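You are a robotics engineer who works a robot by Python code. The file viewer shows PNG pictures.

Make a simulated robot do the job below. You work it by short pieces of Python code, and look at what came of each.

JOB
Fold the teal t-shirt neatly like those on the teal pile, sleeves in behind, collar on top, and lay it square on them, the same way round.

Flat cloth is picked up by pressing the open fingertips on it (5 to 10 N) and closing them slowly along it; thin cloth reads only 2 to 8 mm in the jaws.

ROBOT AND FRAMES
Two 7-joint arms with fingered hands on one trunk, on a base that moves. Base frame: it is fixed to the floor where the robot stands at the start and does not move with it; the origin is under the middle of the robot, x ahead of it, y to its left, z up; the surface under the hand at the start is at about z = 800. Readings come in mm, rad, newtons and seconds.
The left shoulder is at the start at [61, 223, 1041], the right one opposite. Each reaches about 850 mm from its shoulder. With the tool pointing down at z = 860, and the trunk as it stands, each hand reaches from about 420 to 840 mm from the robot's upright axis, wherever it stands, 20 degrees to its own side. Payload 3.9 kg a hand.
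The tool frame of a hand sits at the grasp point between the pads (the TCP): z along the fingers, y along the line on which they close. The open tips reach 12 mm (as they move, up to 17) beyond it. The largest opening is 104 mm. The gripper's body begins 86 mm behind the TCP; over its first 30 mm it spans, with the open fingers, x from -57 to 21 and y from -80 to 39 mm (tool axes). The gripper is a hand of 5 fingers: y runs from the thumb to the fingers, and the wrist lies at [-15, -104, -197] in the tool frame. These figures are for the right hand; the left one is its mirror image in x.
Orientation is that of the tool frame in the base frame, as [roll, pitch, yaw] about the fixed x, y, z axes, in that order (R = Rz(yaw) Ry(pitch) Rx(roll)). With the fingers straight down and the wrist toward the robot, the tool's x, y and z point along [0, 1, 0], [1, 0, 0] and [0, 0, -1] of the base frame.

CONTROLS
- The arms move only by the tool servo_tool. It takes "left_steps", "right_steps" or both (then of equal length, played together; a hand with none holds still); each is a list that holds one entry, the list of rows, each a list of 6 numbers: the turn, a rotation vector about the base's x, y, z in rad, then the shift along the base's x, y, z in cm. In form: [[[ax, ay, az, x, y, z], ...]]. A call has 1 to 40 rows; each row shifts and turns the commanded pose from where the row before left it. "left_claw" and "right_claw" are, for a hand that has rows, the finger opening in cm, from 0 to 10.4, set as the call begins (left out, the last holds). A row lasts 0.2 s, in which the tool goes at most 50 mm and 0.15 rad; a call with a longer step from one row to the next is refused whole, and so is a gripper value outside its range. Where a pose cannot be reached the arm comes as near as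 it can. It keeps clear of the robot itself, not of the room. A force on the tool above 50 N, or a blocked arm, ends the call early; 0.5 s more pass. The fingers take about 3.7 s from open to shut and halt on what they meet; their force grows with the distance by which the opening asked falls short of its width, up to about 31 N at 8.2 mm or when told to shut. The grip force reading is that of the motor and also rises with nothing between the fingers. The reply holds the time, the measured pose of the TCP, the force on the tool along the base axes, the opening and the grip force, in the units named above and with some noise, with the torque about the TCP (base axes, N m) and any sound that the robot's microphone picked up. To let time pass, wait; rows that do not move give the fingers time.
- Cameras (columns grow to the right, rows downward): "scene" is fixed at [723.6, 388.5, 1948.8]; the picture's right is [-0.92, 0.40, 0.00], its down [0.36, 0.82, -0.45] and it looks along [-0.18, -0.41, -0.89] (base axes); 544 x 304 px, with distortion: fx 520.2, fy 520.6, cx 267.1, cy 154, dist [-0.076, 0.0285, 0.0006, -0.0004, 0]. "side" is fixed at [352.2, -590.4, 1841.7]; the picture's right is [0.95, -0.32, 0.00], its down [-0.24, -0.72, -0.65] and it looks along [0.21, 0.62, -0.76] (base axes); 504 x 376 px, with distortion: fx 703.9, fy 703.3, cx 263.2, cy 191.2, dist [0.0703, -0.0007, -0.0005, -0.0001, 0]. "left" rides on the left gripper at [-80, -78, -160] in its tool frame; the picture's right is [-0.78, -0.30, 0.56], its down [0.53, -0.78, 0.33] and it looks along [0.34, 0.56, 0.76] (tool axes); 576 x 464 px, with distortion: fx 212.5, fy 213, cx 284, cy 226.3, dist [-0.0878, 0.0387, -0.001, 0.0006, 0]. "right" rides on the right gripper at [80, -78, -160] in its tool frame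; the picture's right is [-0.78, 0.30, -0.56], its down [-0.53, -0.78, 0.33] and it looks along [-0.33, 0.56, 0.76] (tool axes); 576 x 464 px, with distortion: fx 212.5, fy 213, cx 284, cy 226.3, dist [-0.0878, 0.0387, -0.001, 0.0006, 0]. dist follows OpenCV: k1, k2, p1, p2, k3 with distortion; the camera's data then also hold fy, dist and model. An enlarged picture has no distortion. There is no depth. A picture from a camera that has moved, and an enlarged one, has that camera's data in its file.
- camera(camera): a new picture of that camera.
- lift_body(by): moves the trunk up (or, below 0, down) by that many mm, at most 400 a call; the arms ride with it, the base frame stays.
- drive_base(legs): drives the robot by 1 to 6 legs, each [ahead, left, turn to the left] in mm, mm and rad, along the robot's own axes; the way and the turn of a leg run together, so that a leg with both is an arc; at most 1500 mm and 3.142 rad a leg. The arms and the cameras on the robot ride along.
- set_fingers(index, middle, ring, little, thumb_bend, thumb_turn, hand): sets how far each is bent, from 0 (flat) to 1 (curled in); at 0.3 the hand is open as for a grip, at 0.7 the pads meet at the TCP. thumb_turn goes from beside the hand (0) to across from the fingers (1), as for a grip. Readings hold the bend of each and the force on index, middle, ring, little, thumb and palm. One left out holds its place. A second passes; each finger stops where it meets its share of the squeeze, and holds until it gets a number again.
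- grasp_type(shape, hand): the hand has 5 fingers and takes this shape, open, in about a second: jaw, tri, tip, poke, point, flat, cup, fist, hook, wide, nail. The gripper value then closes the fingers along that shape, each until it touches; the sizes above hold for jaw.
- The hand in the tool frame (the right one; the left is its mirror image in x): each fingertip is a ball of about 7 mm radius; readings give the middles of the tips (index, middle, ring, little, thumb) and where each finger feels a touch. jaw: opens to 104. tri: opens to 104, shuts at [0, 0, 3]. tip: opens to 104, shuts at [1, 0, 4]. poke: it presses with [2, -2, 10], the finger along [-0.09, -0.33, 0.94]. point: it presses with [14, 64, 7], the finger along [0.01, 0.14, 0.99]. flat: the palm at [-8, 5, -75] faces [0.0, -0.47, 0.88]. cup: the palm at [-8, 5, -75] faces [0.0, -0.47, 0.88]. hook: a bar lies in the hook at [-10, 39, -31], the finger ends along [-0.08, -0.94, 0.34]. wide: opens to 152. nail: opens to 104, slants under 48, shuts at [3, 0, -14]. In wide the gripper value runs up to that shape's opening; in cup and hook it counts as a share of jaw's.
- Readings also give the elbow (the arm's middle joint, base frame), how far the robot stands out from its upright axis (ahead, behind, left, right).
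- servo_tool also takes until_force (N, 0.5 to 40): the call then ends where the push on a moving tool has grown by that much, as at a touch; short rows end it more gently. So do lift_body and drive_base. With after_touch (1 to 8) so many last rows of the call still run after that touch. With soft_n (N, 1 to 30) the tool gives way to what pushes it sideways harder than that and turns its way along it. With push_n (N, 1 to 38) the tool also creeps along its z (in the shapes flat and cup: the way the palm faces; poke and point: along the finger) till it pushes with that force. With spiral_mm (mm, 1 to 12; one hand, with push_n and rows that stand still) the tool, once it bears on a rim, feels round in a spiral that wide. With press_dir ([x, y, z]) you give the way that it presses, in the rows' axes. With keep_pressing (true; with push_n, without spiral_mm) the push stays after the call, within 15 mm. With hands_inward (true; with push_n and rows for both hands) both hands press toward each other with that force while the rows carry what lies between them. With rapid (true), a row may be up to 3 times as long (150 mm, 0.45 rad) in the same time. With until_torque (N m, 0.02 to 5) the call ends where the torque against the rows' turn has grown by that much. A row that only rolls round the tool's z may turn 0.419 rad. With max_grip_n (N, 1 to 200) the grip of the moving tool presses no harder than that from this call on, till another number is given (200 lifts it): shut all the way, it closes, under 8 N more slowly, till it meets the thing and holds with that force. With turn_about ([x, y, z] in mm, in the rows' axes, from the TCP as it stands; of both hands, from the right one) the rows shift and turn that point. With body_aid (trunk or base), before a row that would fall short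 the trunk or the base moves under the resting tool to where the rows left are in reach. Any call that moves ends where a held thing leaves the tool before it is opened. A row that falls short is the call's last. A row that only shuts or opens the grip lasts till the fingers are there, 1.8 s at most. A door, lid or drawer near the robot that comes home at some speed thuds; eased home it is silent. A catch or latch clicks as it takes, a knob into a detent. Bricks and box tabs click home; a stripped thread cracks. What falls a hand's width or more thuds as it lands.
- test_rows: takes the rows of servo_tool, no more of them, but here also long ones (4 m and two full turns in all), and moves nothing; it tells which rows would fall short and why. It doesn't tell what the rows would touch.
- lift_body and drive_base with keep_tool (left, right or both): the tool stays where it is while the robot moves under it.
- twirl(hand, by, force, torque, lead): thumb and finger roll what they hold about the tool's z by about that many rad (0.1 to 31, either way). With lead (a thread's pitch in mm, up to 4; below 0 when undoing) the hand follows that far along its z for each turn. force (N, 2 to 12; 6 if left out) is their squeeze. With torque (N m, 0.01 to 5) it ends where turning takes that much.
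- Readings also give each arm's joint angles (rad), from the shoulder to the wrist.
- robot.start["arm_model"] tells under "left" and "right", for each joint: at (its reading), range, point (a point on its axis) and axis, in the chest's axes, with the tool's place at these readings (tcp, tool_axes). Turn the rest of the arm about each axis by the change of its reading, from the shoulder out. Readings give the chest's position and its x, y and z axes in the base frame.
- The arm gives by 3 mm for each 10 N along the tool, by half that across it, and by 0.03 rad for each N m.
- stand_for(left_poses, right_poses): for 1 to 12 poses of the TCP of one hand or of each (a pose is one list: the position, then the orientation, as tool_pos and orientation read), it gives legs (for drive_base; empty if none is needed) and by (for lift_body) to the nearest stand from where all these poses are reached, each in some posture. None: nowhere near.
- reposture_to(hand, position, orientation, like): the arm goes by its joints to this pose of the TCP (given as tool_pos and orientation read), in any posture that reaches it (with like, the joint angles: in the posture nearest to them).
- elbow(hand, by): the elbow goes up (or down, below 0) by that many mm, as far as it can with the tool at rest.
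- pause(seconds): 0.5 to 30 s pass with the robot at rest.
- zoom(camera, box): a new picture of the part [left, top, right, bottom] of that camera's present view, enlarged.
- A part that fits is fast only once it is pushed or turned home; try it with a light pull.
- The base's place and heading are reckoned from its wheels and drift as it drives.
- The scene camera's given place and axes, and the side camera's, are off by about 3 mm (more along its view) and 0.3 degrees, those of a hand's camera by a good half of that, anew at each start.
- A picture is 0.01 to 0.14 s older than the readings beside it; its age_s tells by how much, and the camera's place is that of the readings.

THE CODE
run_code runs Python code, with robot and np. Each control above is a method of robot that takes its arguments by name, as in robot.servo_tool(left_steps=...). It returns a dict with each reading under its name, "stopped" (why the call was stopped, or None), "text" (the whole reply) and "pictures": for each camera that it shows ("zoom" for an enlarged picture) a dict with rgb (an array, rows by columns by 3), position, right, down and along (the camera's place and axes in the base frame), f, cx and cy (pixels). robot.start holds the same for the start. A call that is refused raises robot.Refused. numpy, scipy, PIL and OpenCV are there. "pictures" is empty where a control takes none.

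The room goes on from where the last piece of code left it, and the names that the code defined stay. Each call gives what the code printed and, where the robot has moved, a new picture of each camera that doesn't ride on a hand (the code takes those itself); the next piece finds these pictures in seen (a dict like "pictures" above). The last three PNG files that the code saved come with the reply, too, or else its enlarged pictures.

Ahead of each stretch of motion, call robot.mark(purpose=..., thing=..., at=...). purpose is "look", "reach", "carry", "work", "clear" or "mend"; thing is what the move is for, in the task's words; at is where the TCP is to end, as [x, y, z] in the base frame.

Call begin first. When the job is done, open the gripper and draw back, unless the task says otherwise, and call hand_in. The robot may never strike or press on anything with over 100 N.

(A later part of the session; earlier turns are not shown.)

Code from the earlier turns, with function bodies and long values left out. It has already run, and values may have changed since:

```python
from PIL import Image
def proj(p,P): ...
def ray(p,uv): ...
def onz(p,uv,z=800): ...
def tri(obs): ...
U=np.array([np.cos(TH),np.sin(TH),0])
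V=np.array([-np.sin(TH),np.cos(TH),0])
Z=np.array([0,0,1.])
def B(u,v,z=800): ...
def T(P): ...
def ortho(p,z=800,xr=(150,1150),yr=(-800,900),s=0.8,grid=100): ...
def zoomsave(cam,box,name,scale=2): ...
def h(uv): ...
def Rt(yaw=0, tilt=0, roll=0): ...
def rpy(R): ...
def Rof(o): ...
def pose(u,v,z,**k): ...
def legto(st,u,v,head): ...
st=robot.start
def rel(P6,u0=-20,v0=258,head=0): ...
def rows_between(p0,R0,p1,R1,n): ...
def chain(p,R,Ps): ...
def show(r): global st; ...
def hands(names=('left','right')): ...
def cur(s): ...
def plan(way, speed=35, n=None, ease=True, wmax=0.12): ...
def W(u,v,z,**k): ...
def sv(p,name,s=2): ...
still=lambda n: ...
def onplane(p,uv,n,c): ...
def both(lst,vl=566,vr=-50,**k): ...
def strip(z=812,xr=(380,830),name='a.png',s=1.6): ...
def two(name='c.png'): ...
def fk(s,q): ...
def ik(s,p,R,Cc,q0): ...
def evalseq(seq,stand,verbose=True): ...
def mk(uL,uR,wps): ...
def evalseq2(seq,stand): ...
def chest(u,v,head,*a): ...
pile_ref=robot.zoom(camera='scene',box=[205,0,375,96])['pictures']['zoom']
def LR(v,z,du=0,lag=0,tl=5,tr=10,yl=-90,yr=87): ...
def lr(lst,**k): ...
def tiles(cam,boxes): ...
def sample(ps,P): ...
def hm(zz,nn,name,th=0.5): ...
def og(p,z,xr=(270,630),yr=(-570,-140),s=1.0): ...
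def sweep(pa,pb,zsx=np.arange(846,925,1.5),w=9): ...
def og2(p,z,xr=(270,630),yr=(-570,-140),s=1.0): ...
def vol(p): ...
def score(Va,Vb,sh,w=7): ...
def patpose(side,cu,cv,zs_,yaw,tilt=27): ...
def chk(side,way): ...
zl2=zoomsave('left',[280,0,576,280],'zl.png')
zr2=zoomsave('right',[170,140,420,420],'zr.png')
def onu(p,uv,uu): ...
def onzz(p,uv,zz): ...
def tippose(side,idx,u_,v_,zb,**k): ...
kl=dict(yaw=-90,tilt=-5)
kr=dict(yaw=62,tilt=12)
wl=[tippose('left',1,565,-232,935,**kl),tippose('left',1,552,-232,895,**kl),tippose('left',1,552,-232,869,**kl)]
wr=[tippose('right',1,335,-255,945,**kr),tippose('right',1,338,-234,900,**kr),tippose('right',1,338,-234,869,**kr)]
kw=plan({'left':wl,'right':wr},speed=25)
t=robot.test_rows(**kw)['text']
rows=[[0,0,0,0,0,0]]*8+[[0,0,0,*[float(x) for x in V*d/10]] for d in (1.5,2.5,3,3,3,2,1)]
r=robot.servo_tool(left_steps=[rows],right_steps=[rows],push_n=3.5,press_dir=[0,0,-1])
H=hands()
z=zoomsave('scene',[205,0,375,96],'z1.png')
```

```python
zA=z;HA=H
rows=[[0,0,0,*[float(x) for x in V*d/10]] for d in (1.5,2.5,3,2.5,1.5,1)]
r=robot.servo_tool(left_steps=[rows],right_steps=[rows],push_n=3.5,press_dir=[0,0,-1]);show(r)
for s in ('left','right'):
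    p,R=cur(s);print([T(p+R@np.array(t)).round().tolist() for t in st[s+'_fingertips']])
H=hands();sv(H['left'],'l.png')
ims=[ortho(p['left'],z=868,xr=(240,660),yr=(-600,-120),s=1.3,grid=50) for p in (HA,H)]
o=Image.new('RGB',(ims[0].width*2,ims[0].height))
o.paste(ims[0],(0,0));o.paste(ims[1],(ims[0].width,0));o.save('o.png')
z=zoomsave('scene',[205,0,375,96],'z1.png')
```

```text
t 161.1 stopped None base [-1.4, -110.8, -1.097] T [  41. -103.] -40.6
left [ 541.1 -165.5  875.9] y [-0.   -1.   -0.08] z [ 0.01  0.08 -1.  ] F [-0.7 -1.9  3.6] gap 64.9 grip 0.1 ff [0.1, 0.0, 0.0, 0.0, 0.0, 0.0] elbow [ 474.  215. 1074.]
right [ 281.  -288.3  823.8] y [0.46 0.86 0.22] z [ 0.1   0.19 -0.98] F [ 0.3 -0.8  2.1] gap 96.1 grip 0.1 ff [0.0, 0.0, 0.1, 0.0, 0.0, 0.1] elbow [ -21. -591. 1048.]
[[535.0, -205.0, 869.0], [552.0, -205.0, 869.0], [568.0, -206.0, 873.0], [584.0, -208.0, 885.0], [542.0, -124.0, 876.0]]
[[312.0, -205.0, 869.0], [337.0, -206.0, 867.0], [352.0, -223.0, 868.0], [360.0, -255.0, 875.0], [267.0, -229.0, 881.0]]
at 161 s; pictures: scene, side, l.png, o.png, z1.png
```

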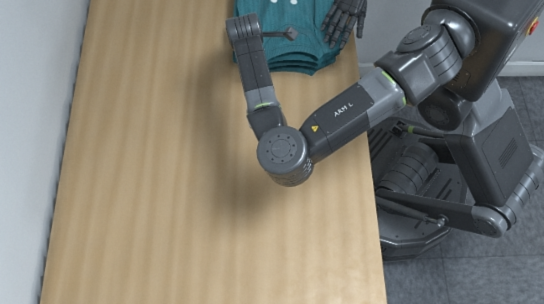

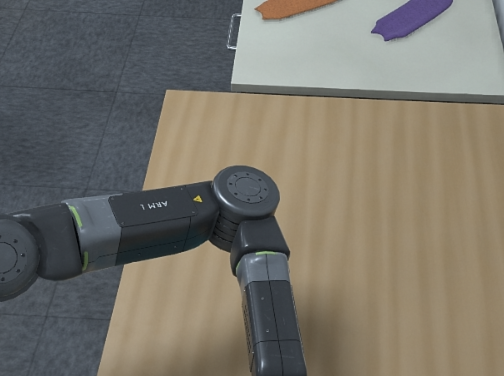

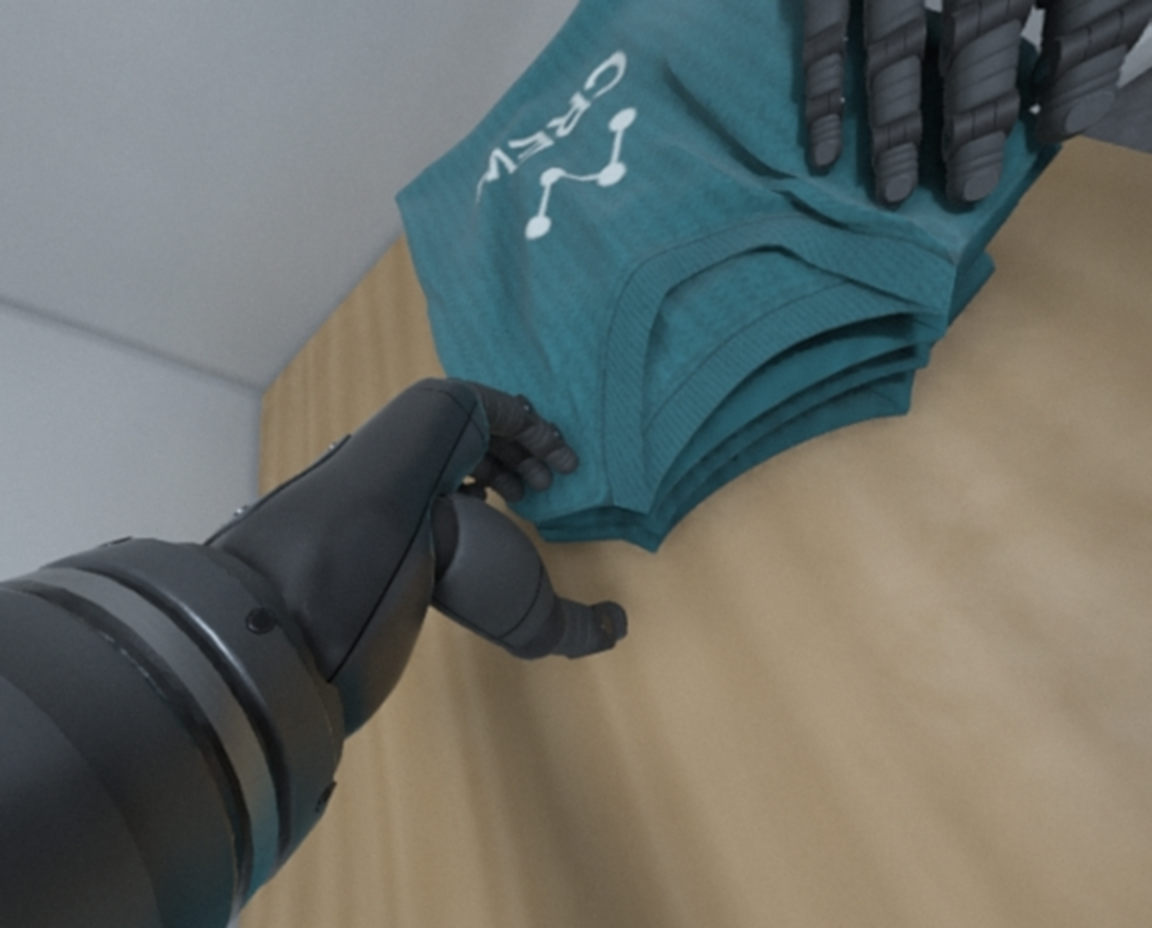

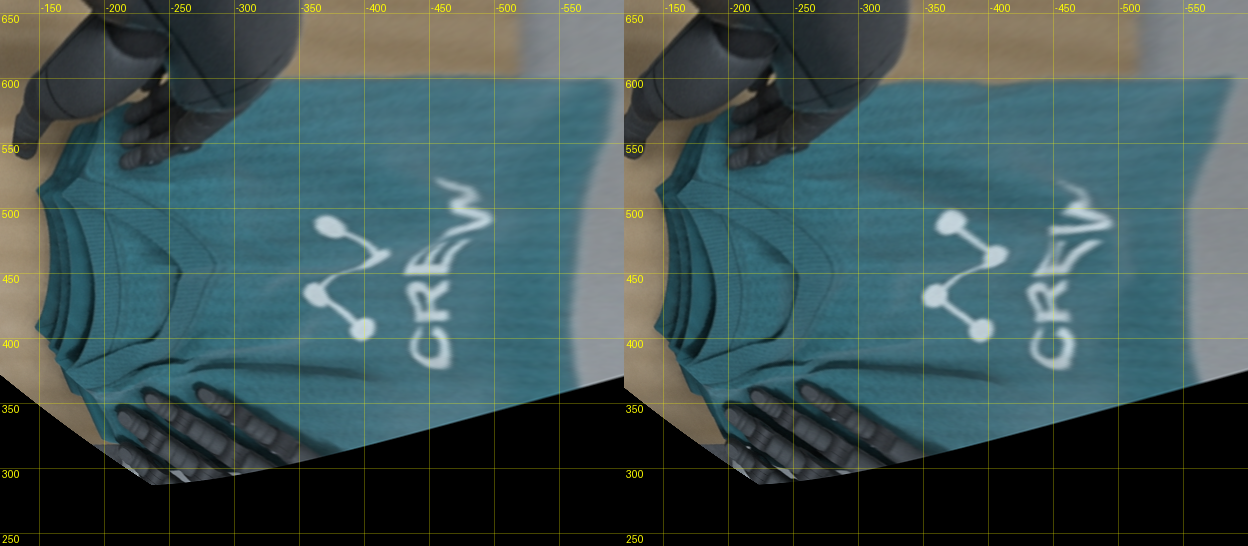

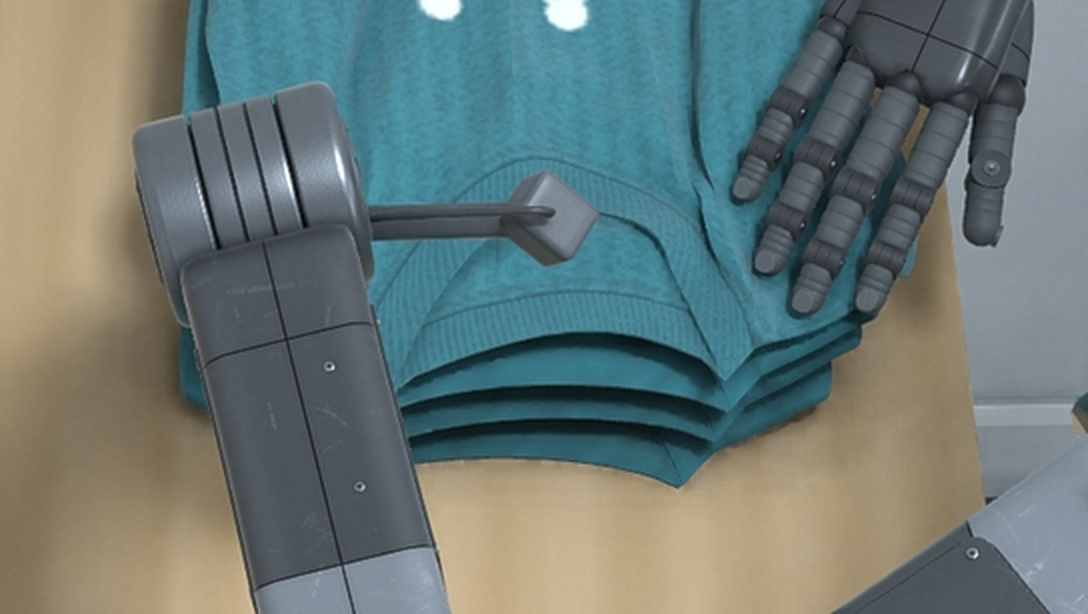

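```python
pl,Rl=cur('left');pr,Rr=cur('right')
wl=[(pl+Z*30,Rl),(pl+Z*70+U*35,Rl),W(650,-190,984,yaw=-90)]
wr=[(pr+Z*30,Rr),(pr+Z*70-U*12-V*25,Rr),patpose('right',280,-400,970,50)]
robot.mark(purpose='clear',thing='teal t-shirt',at=[float(x) for x in wl[-1][0]])
kw=plan({'left':wl,'right':wr},speed=22)
t=robot.test_rows(**kw)['text'];print(t)
r=robot.servo_tool(**kw);show(r);print('reach' in r['text'])
zl3=zoomsave('left',[280,0,576,280],'zl.png')
zr3=zoomsave('right',[170,140,420,420],'zr.png')
z=zoomsave('scene',[205,0,375,96],'z1.png')
```

```text
every row is in reach
left fingertips at the last pose, as now bent (base frame): [[509.0, -456.0, 978.0], [525.0, -463.0, 978.0], [540.0, -469.0, 982.0], [554.0, -477.0, 993.0], [545.0, -384.0, 979.0]]
right fingertips at the last pose, as now bent (base frame): [[140.0, -432.0, 974.0], [161.0, -447.0, 975.0], [163.0, -470.0, 974.0], [150.0, -502.0, 975.0], [87.0, -428.0, 976.0]]
t 164.4 stopped None base [-1.4, -110.8, -1.097] T [  41. -103.] -40.6
left [ 650.1 -188.9  981.7] y [ 0.   -1.   -0.01] z [-0.    0.01 -1.  ] F [ 0.4 -0.   0.1] gap 64.9 grip 0.1 ff [0.1, 0.0, 0.0, 0.1, 0.0, 0.0] elbow [ 505.  153. 1084.]
right [ 255.3 -411.4  908.5] y [0.58 0.69 0.44] z [ 0.29  0.34 -0.9 ] F [-0.5 -0.5  0. ] gap 96.1 grip 0.0 ff [0.0, 0.0, 0.0, 0.0, 0.0, 0.0] elbow [-150. -600. 1074.]
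False
at 164 s; pictures: scene, side, zl.png, zr.png, z1.png
```

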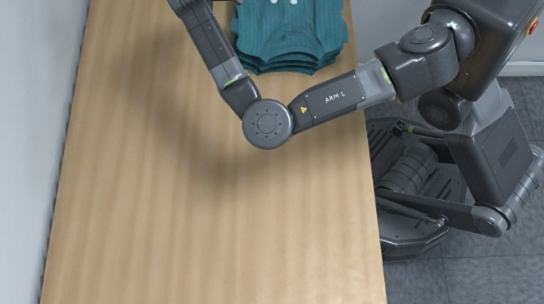

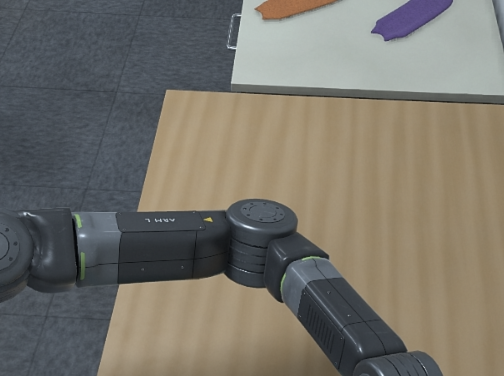

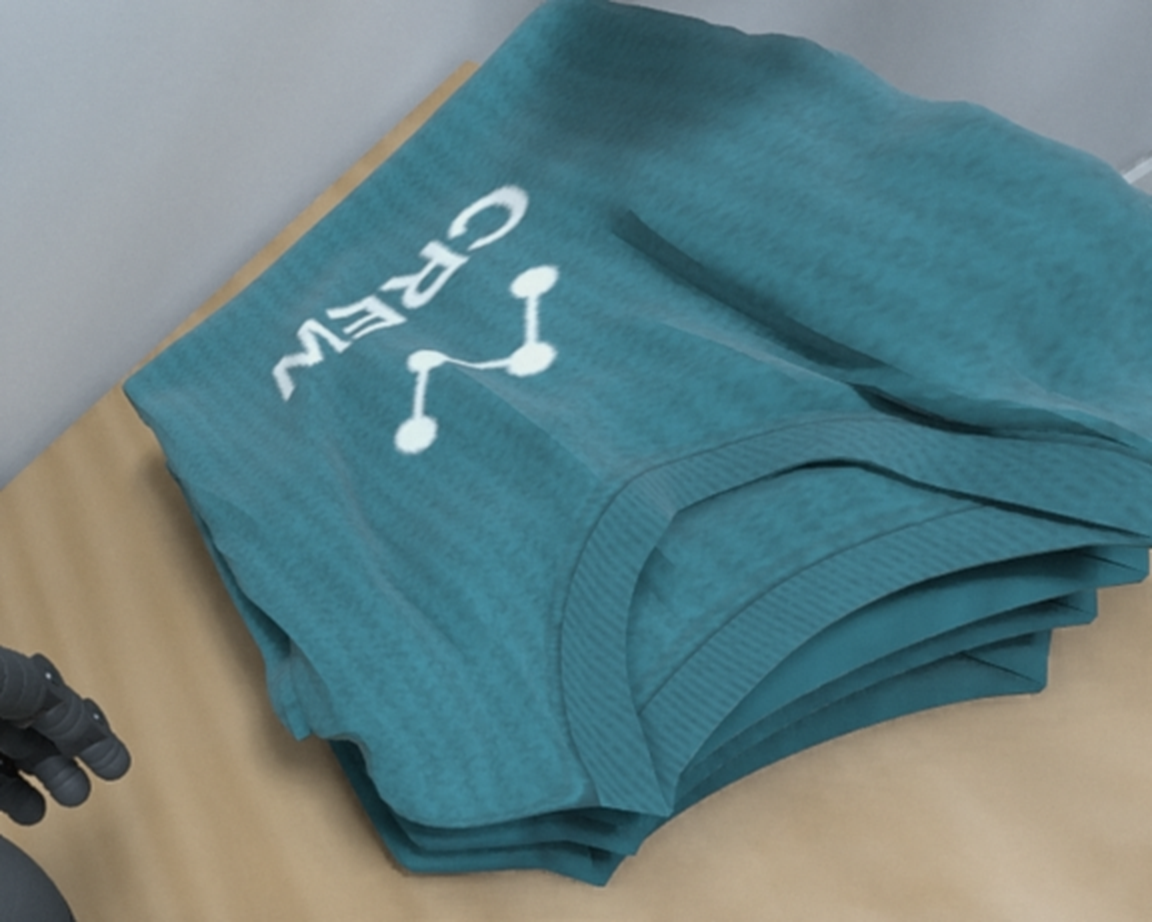

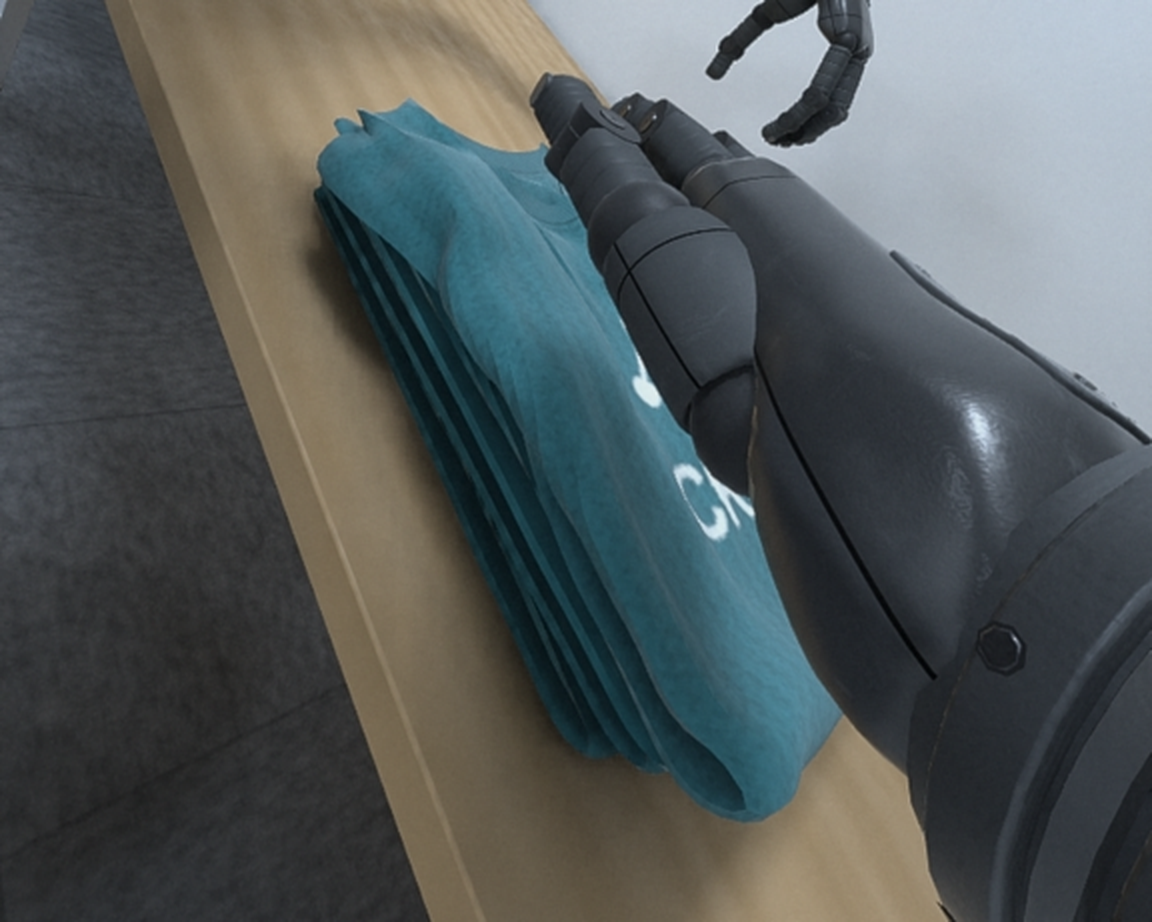

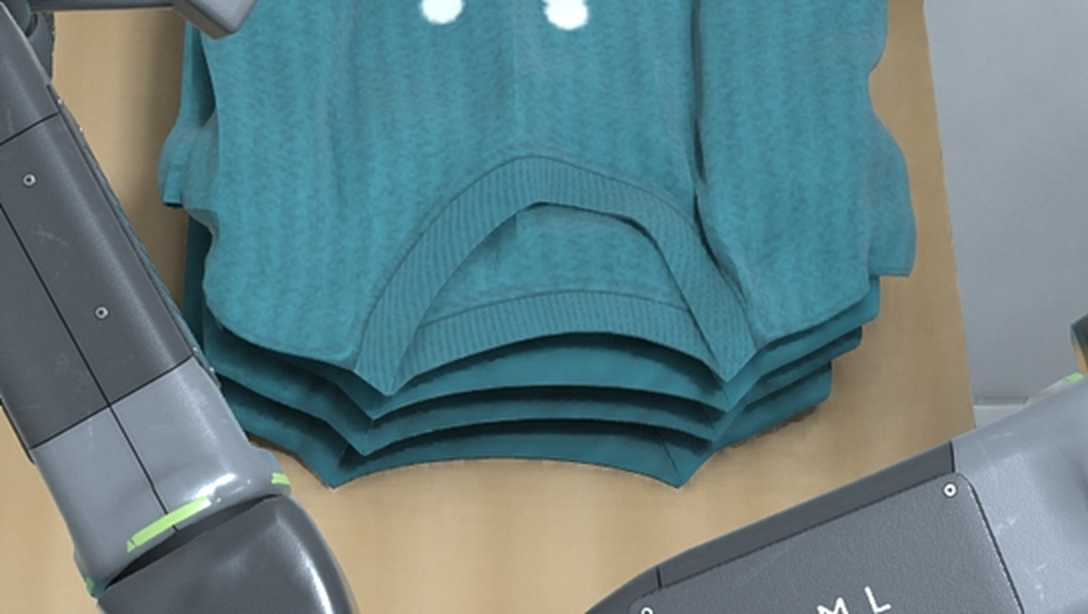

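```python
for nm,uv in (('mine loop end',(745,810)),('mine outer',(785,808)),('top',(655,772)),('2nd',(636,765)),('low',(602,755))):
    print(nm,[onu(zr3,uv,uu) for uu in (300,310,320)])
for nm,a,zz in (('mine far tip',(388,396),862),('mine near tip',(725,381),866),('near corner',(910,275),865),('near edge',(886,10),880),('far hem',(160,195),860),('far edge',(208,290),868),('pile near',(878,316),850)):
    print(nm,onzz(z,a,zz))
for nm,a,zz in (('far fold corner',(124,385),875),('fold mid',(330,225),872),('near fold',(540,8),880)):
    print(nm,onzz(zl3,a,zz))
ims=[ortho(p,z=872,xr=(240,660),yr=(-600,-120),s=1.3,grid=50) for p in (zl3,z)]
o=Image.new('RGB',(ims[0].width*2,ims[0].height))
o.paste(ims[0],(0,0));o.paste(ims[1],(ims[0].width,0));o.save('o.png')
```

```text
mine loop end [[300.0, -530.0, 872.0], [310.0, -534.0, 865.0], [320.0, -537.0, 858.0]]
mine outer [[300.0, -533.0, 885.0], [310.0, -537.0, 878.0], [320.0, -540.0, 871.0]]
top [[300.0, -513.0, 849.0], [310.0, -516.0, 841.0], [320.0, -518.0, 832.0]]
2nd [[300.0, -509.0, 843.0], [310.0, -512.0, 835.0], [320.0, -514.0, 826.0]]
low [[300.0, -503.0, 832.0], [310.0, -505.0, 823.0], [320.0, -507.0, 814.0]]
mine far tip [508.0, -175.0, 862.0]
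mine near tip [371.0, -176.0, 866.0]
near corner [291.0, -229.0, 865.0]
near edge [292.0, -359.0, 880.0]
far hem [602.0, -282.0, 860.0]
far edge [581.0, -225.0, 868.0]
pile near [303.0, -220.0, 850.0]
far fold corner [585.0, -546.0, 875.0]
fold mid [439.0, -529.0, 872.0]
near fold [309.0, -536.0, 880.0]
at 164 s; pictures: o.png
```

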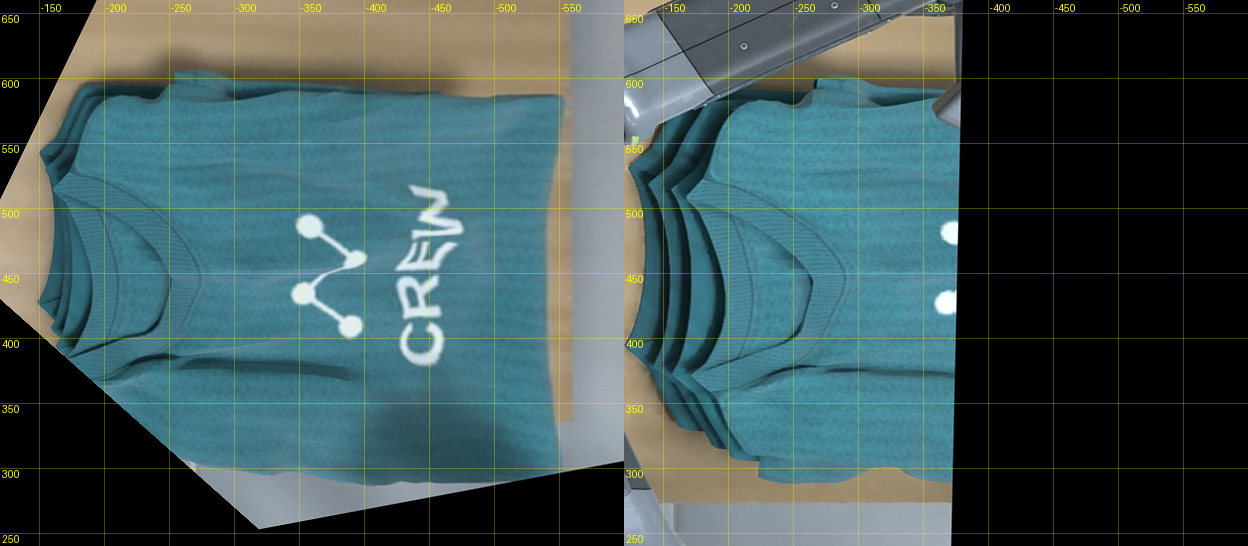

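```python
wl=[W(610,-40,1040,yaw=-70)]
wr=[(B(195,-395,1030),Rt(yaw=60,tilt=15))]
kw=plan({'left':wl,'right':wr},speed=25)
chk('right',wr);chk('left',wl)
t=robot.test_rows(**kw)['text'];print(t)
if 'every row is in reach' in t:
    robot.mark(purpose='clear',thing='teal t-shirt',at=[float(x) for x in wl[-1][0]])
    r=robot.servo_tool(**kw,left_claw=10.4,right_claw=10.4);show(r);print('reach' in r['text'])
    H=hands();sv(H['left'],'l.png');sv(H['right'],'r.png')
    z=zoomsave('scene',[205,0,375,96],'z1.png')
```

```text
[ 195. -395. 1030.] err 0.0 m 0.34 [ 1.08  1.05 -0.82  2.17  2.1  -1.24 -0.72] elb [-143. -602. 1086.] wr [ 132. -534. 1193.]
   [ 610.  -40. 1040.] err 0.0 m 0.58 [-0.02  1.41  0.44  1.93  1.67 -1.35 -0.19] elb [ 426.  289. 1117.] wr [ 588.   63. 1237.]
every row is in reach
left fingertips at the last pose, as now bent (base frame): [[541.0, -307.0, 1036.0], [558.0, -308.0, 1036.0], [574.0, -309.0, 1040.0], [590.0, -312.0, 1052.0], [551.0, -227.0, 1037.0]]
right fingertips at the last pose, as now bent (base frame): [[91.0, -377.0, 1080.0], [114.0, -389.0, 1076.0], [120.0, -411.0, 1079.0], [114.0, -445.0, 1085.0], [39.0, -381.0, 1091.0]]
t 167.5 stopped None base [-1.4, -110.8, -1.097] T [  41. -103.] -40.6
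left [ 609.8  -40.1 1040.4] y [ 0.34 -0.94  0.  ] z [-0. -0. -1.] F [ 0.6 -0.1 -0.1] gap 98.3 grip 0.0 ff [0.0, 0.1, 0.1, 0.0, 0.1, 0.1] elbow [ 410.  303. 1189.]
right [ 194.6 -395.2 1030.8] y [0.49 0.83 0.26] z [ 0.13  0.23 -0.96] F [-0.5 -0.3 -0.3] gap 96.1 grip 0.1 ff [0.0, 0.0, 0.0, 0.0, 0.0, 0.0] elbow [-158. -610. 1136.]
False
at 168 s; pictures: scene, side, l.png, r.png, z1.png
```

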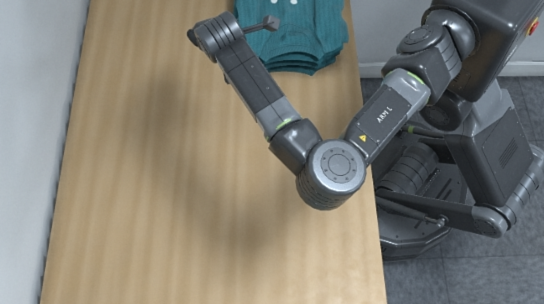

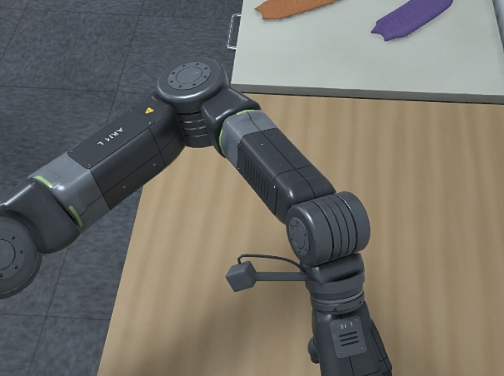

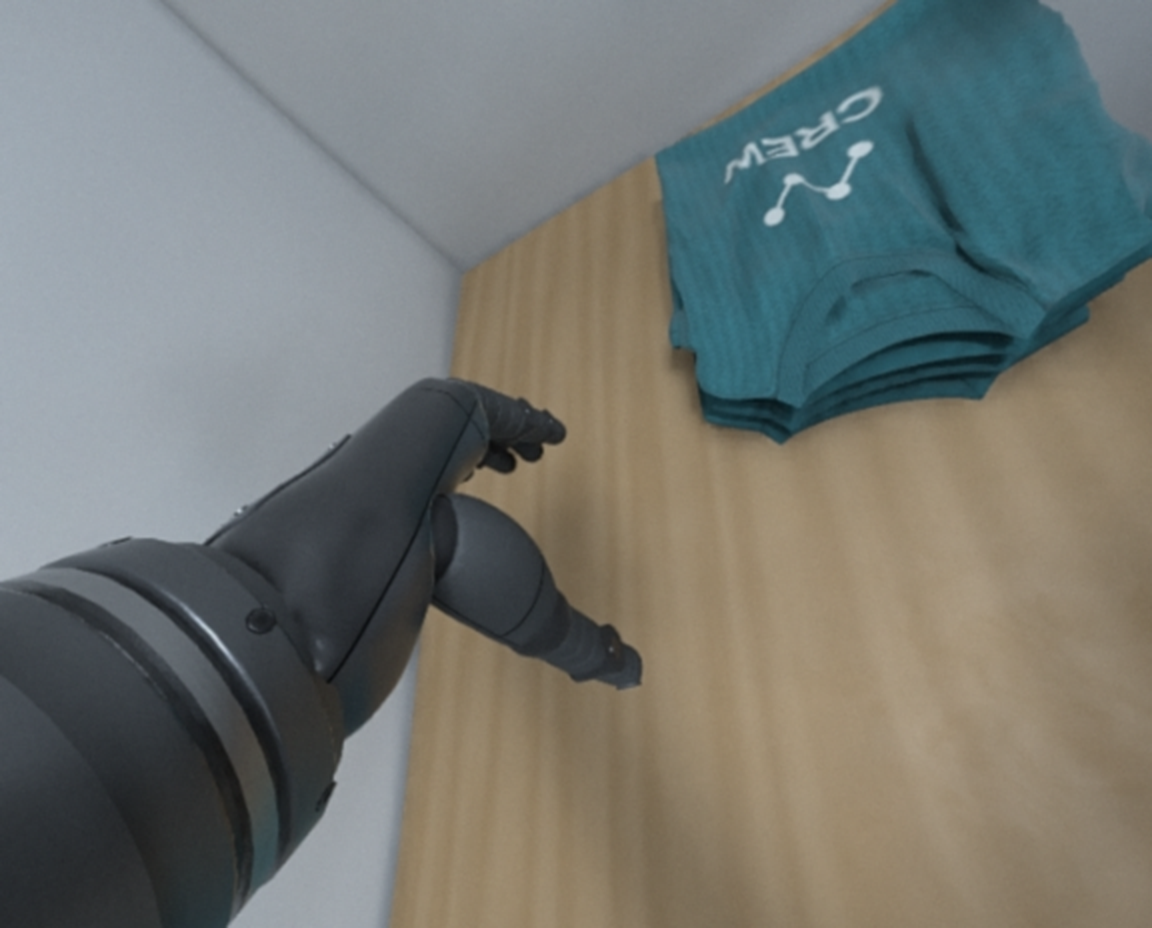

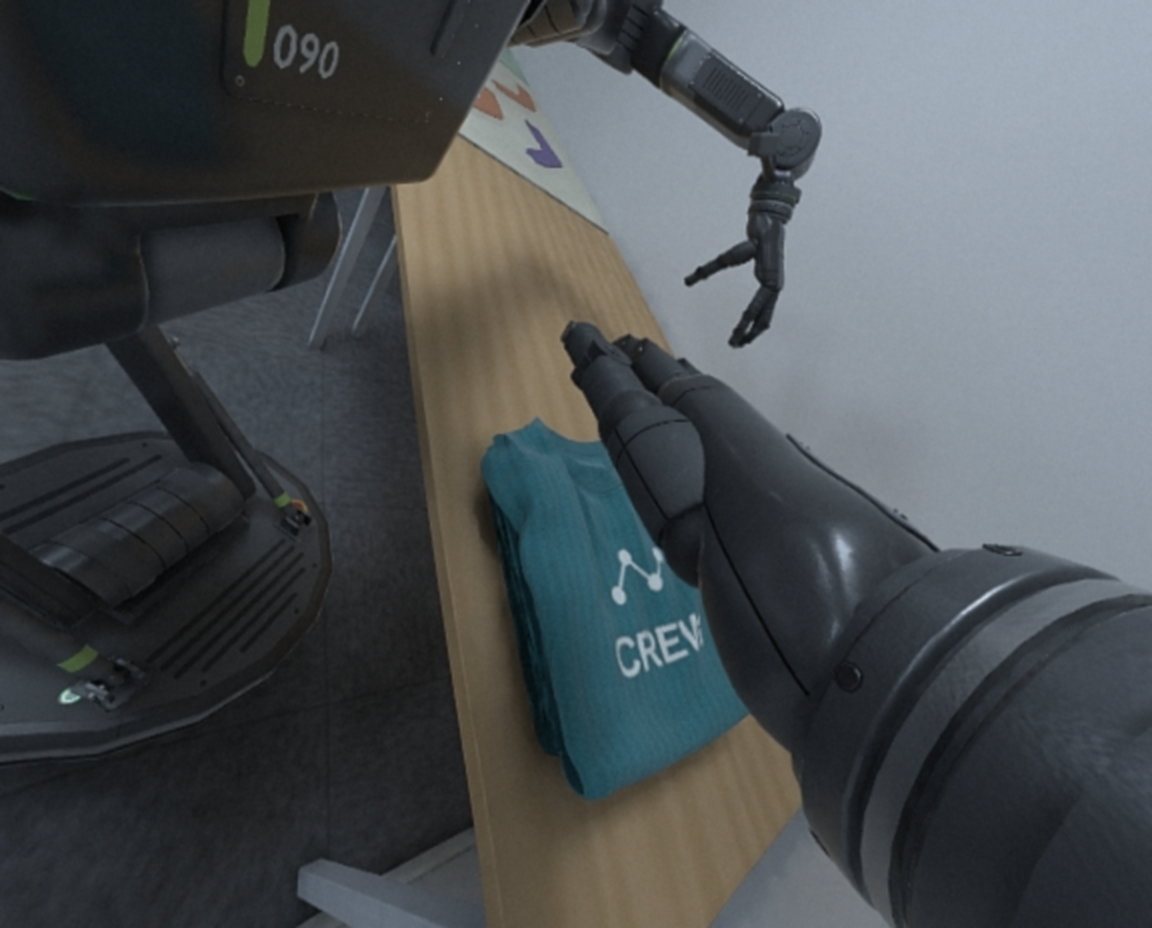

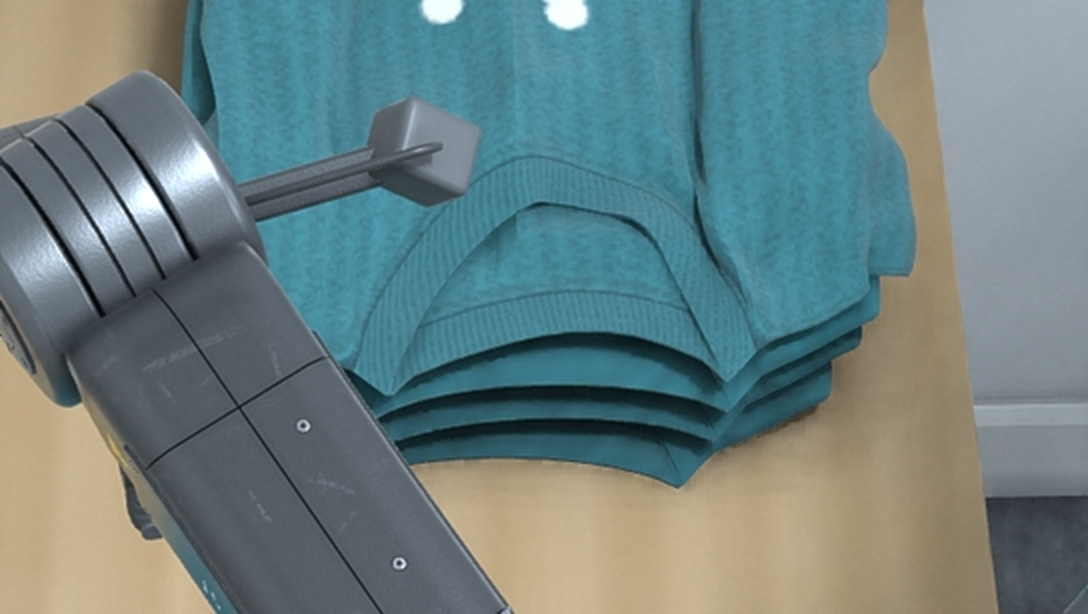

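Request:
hand_in()

```text
Handed in.
```

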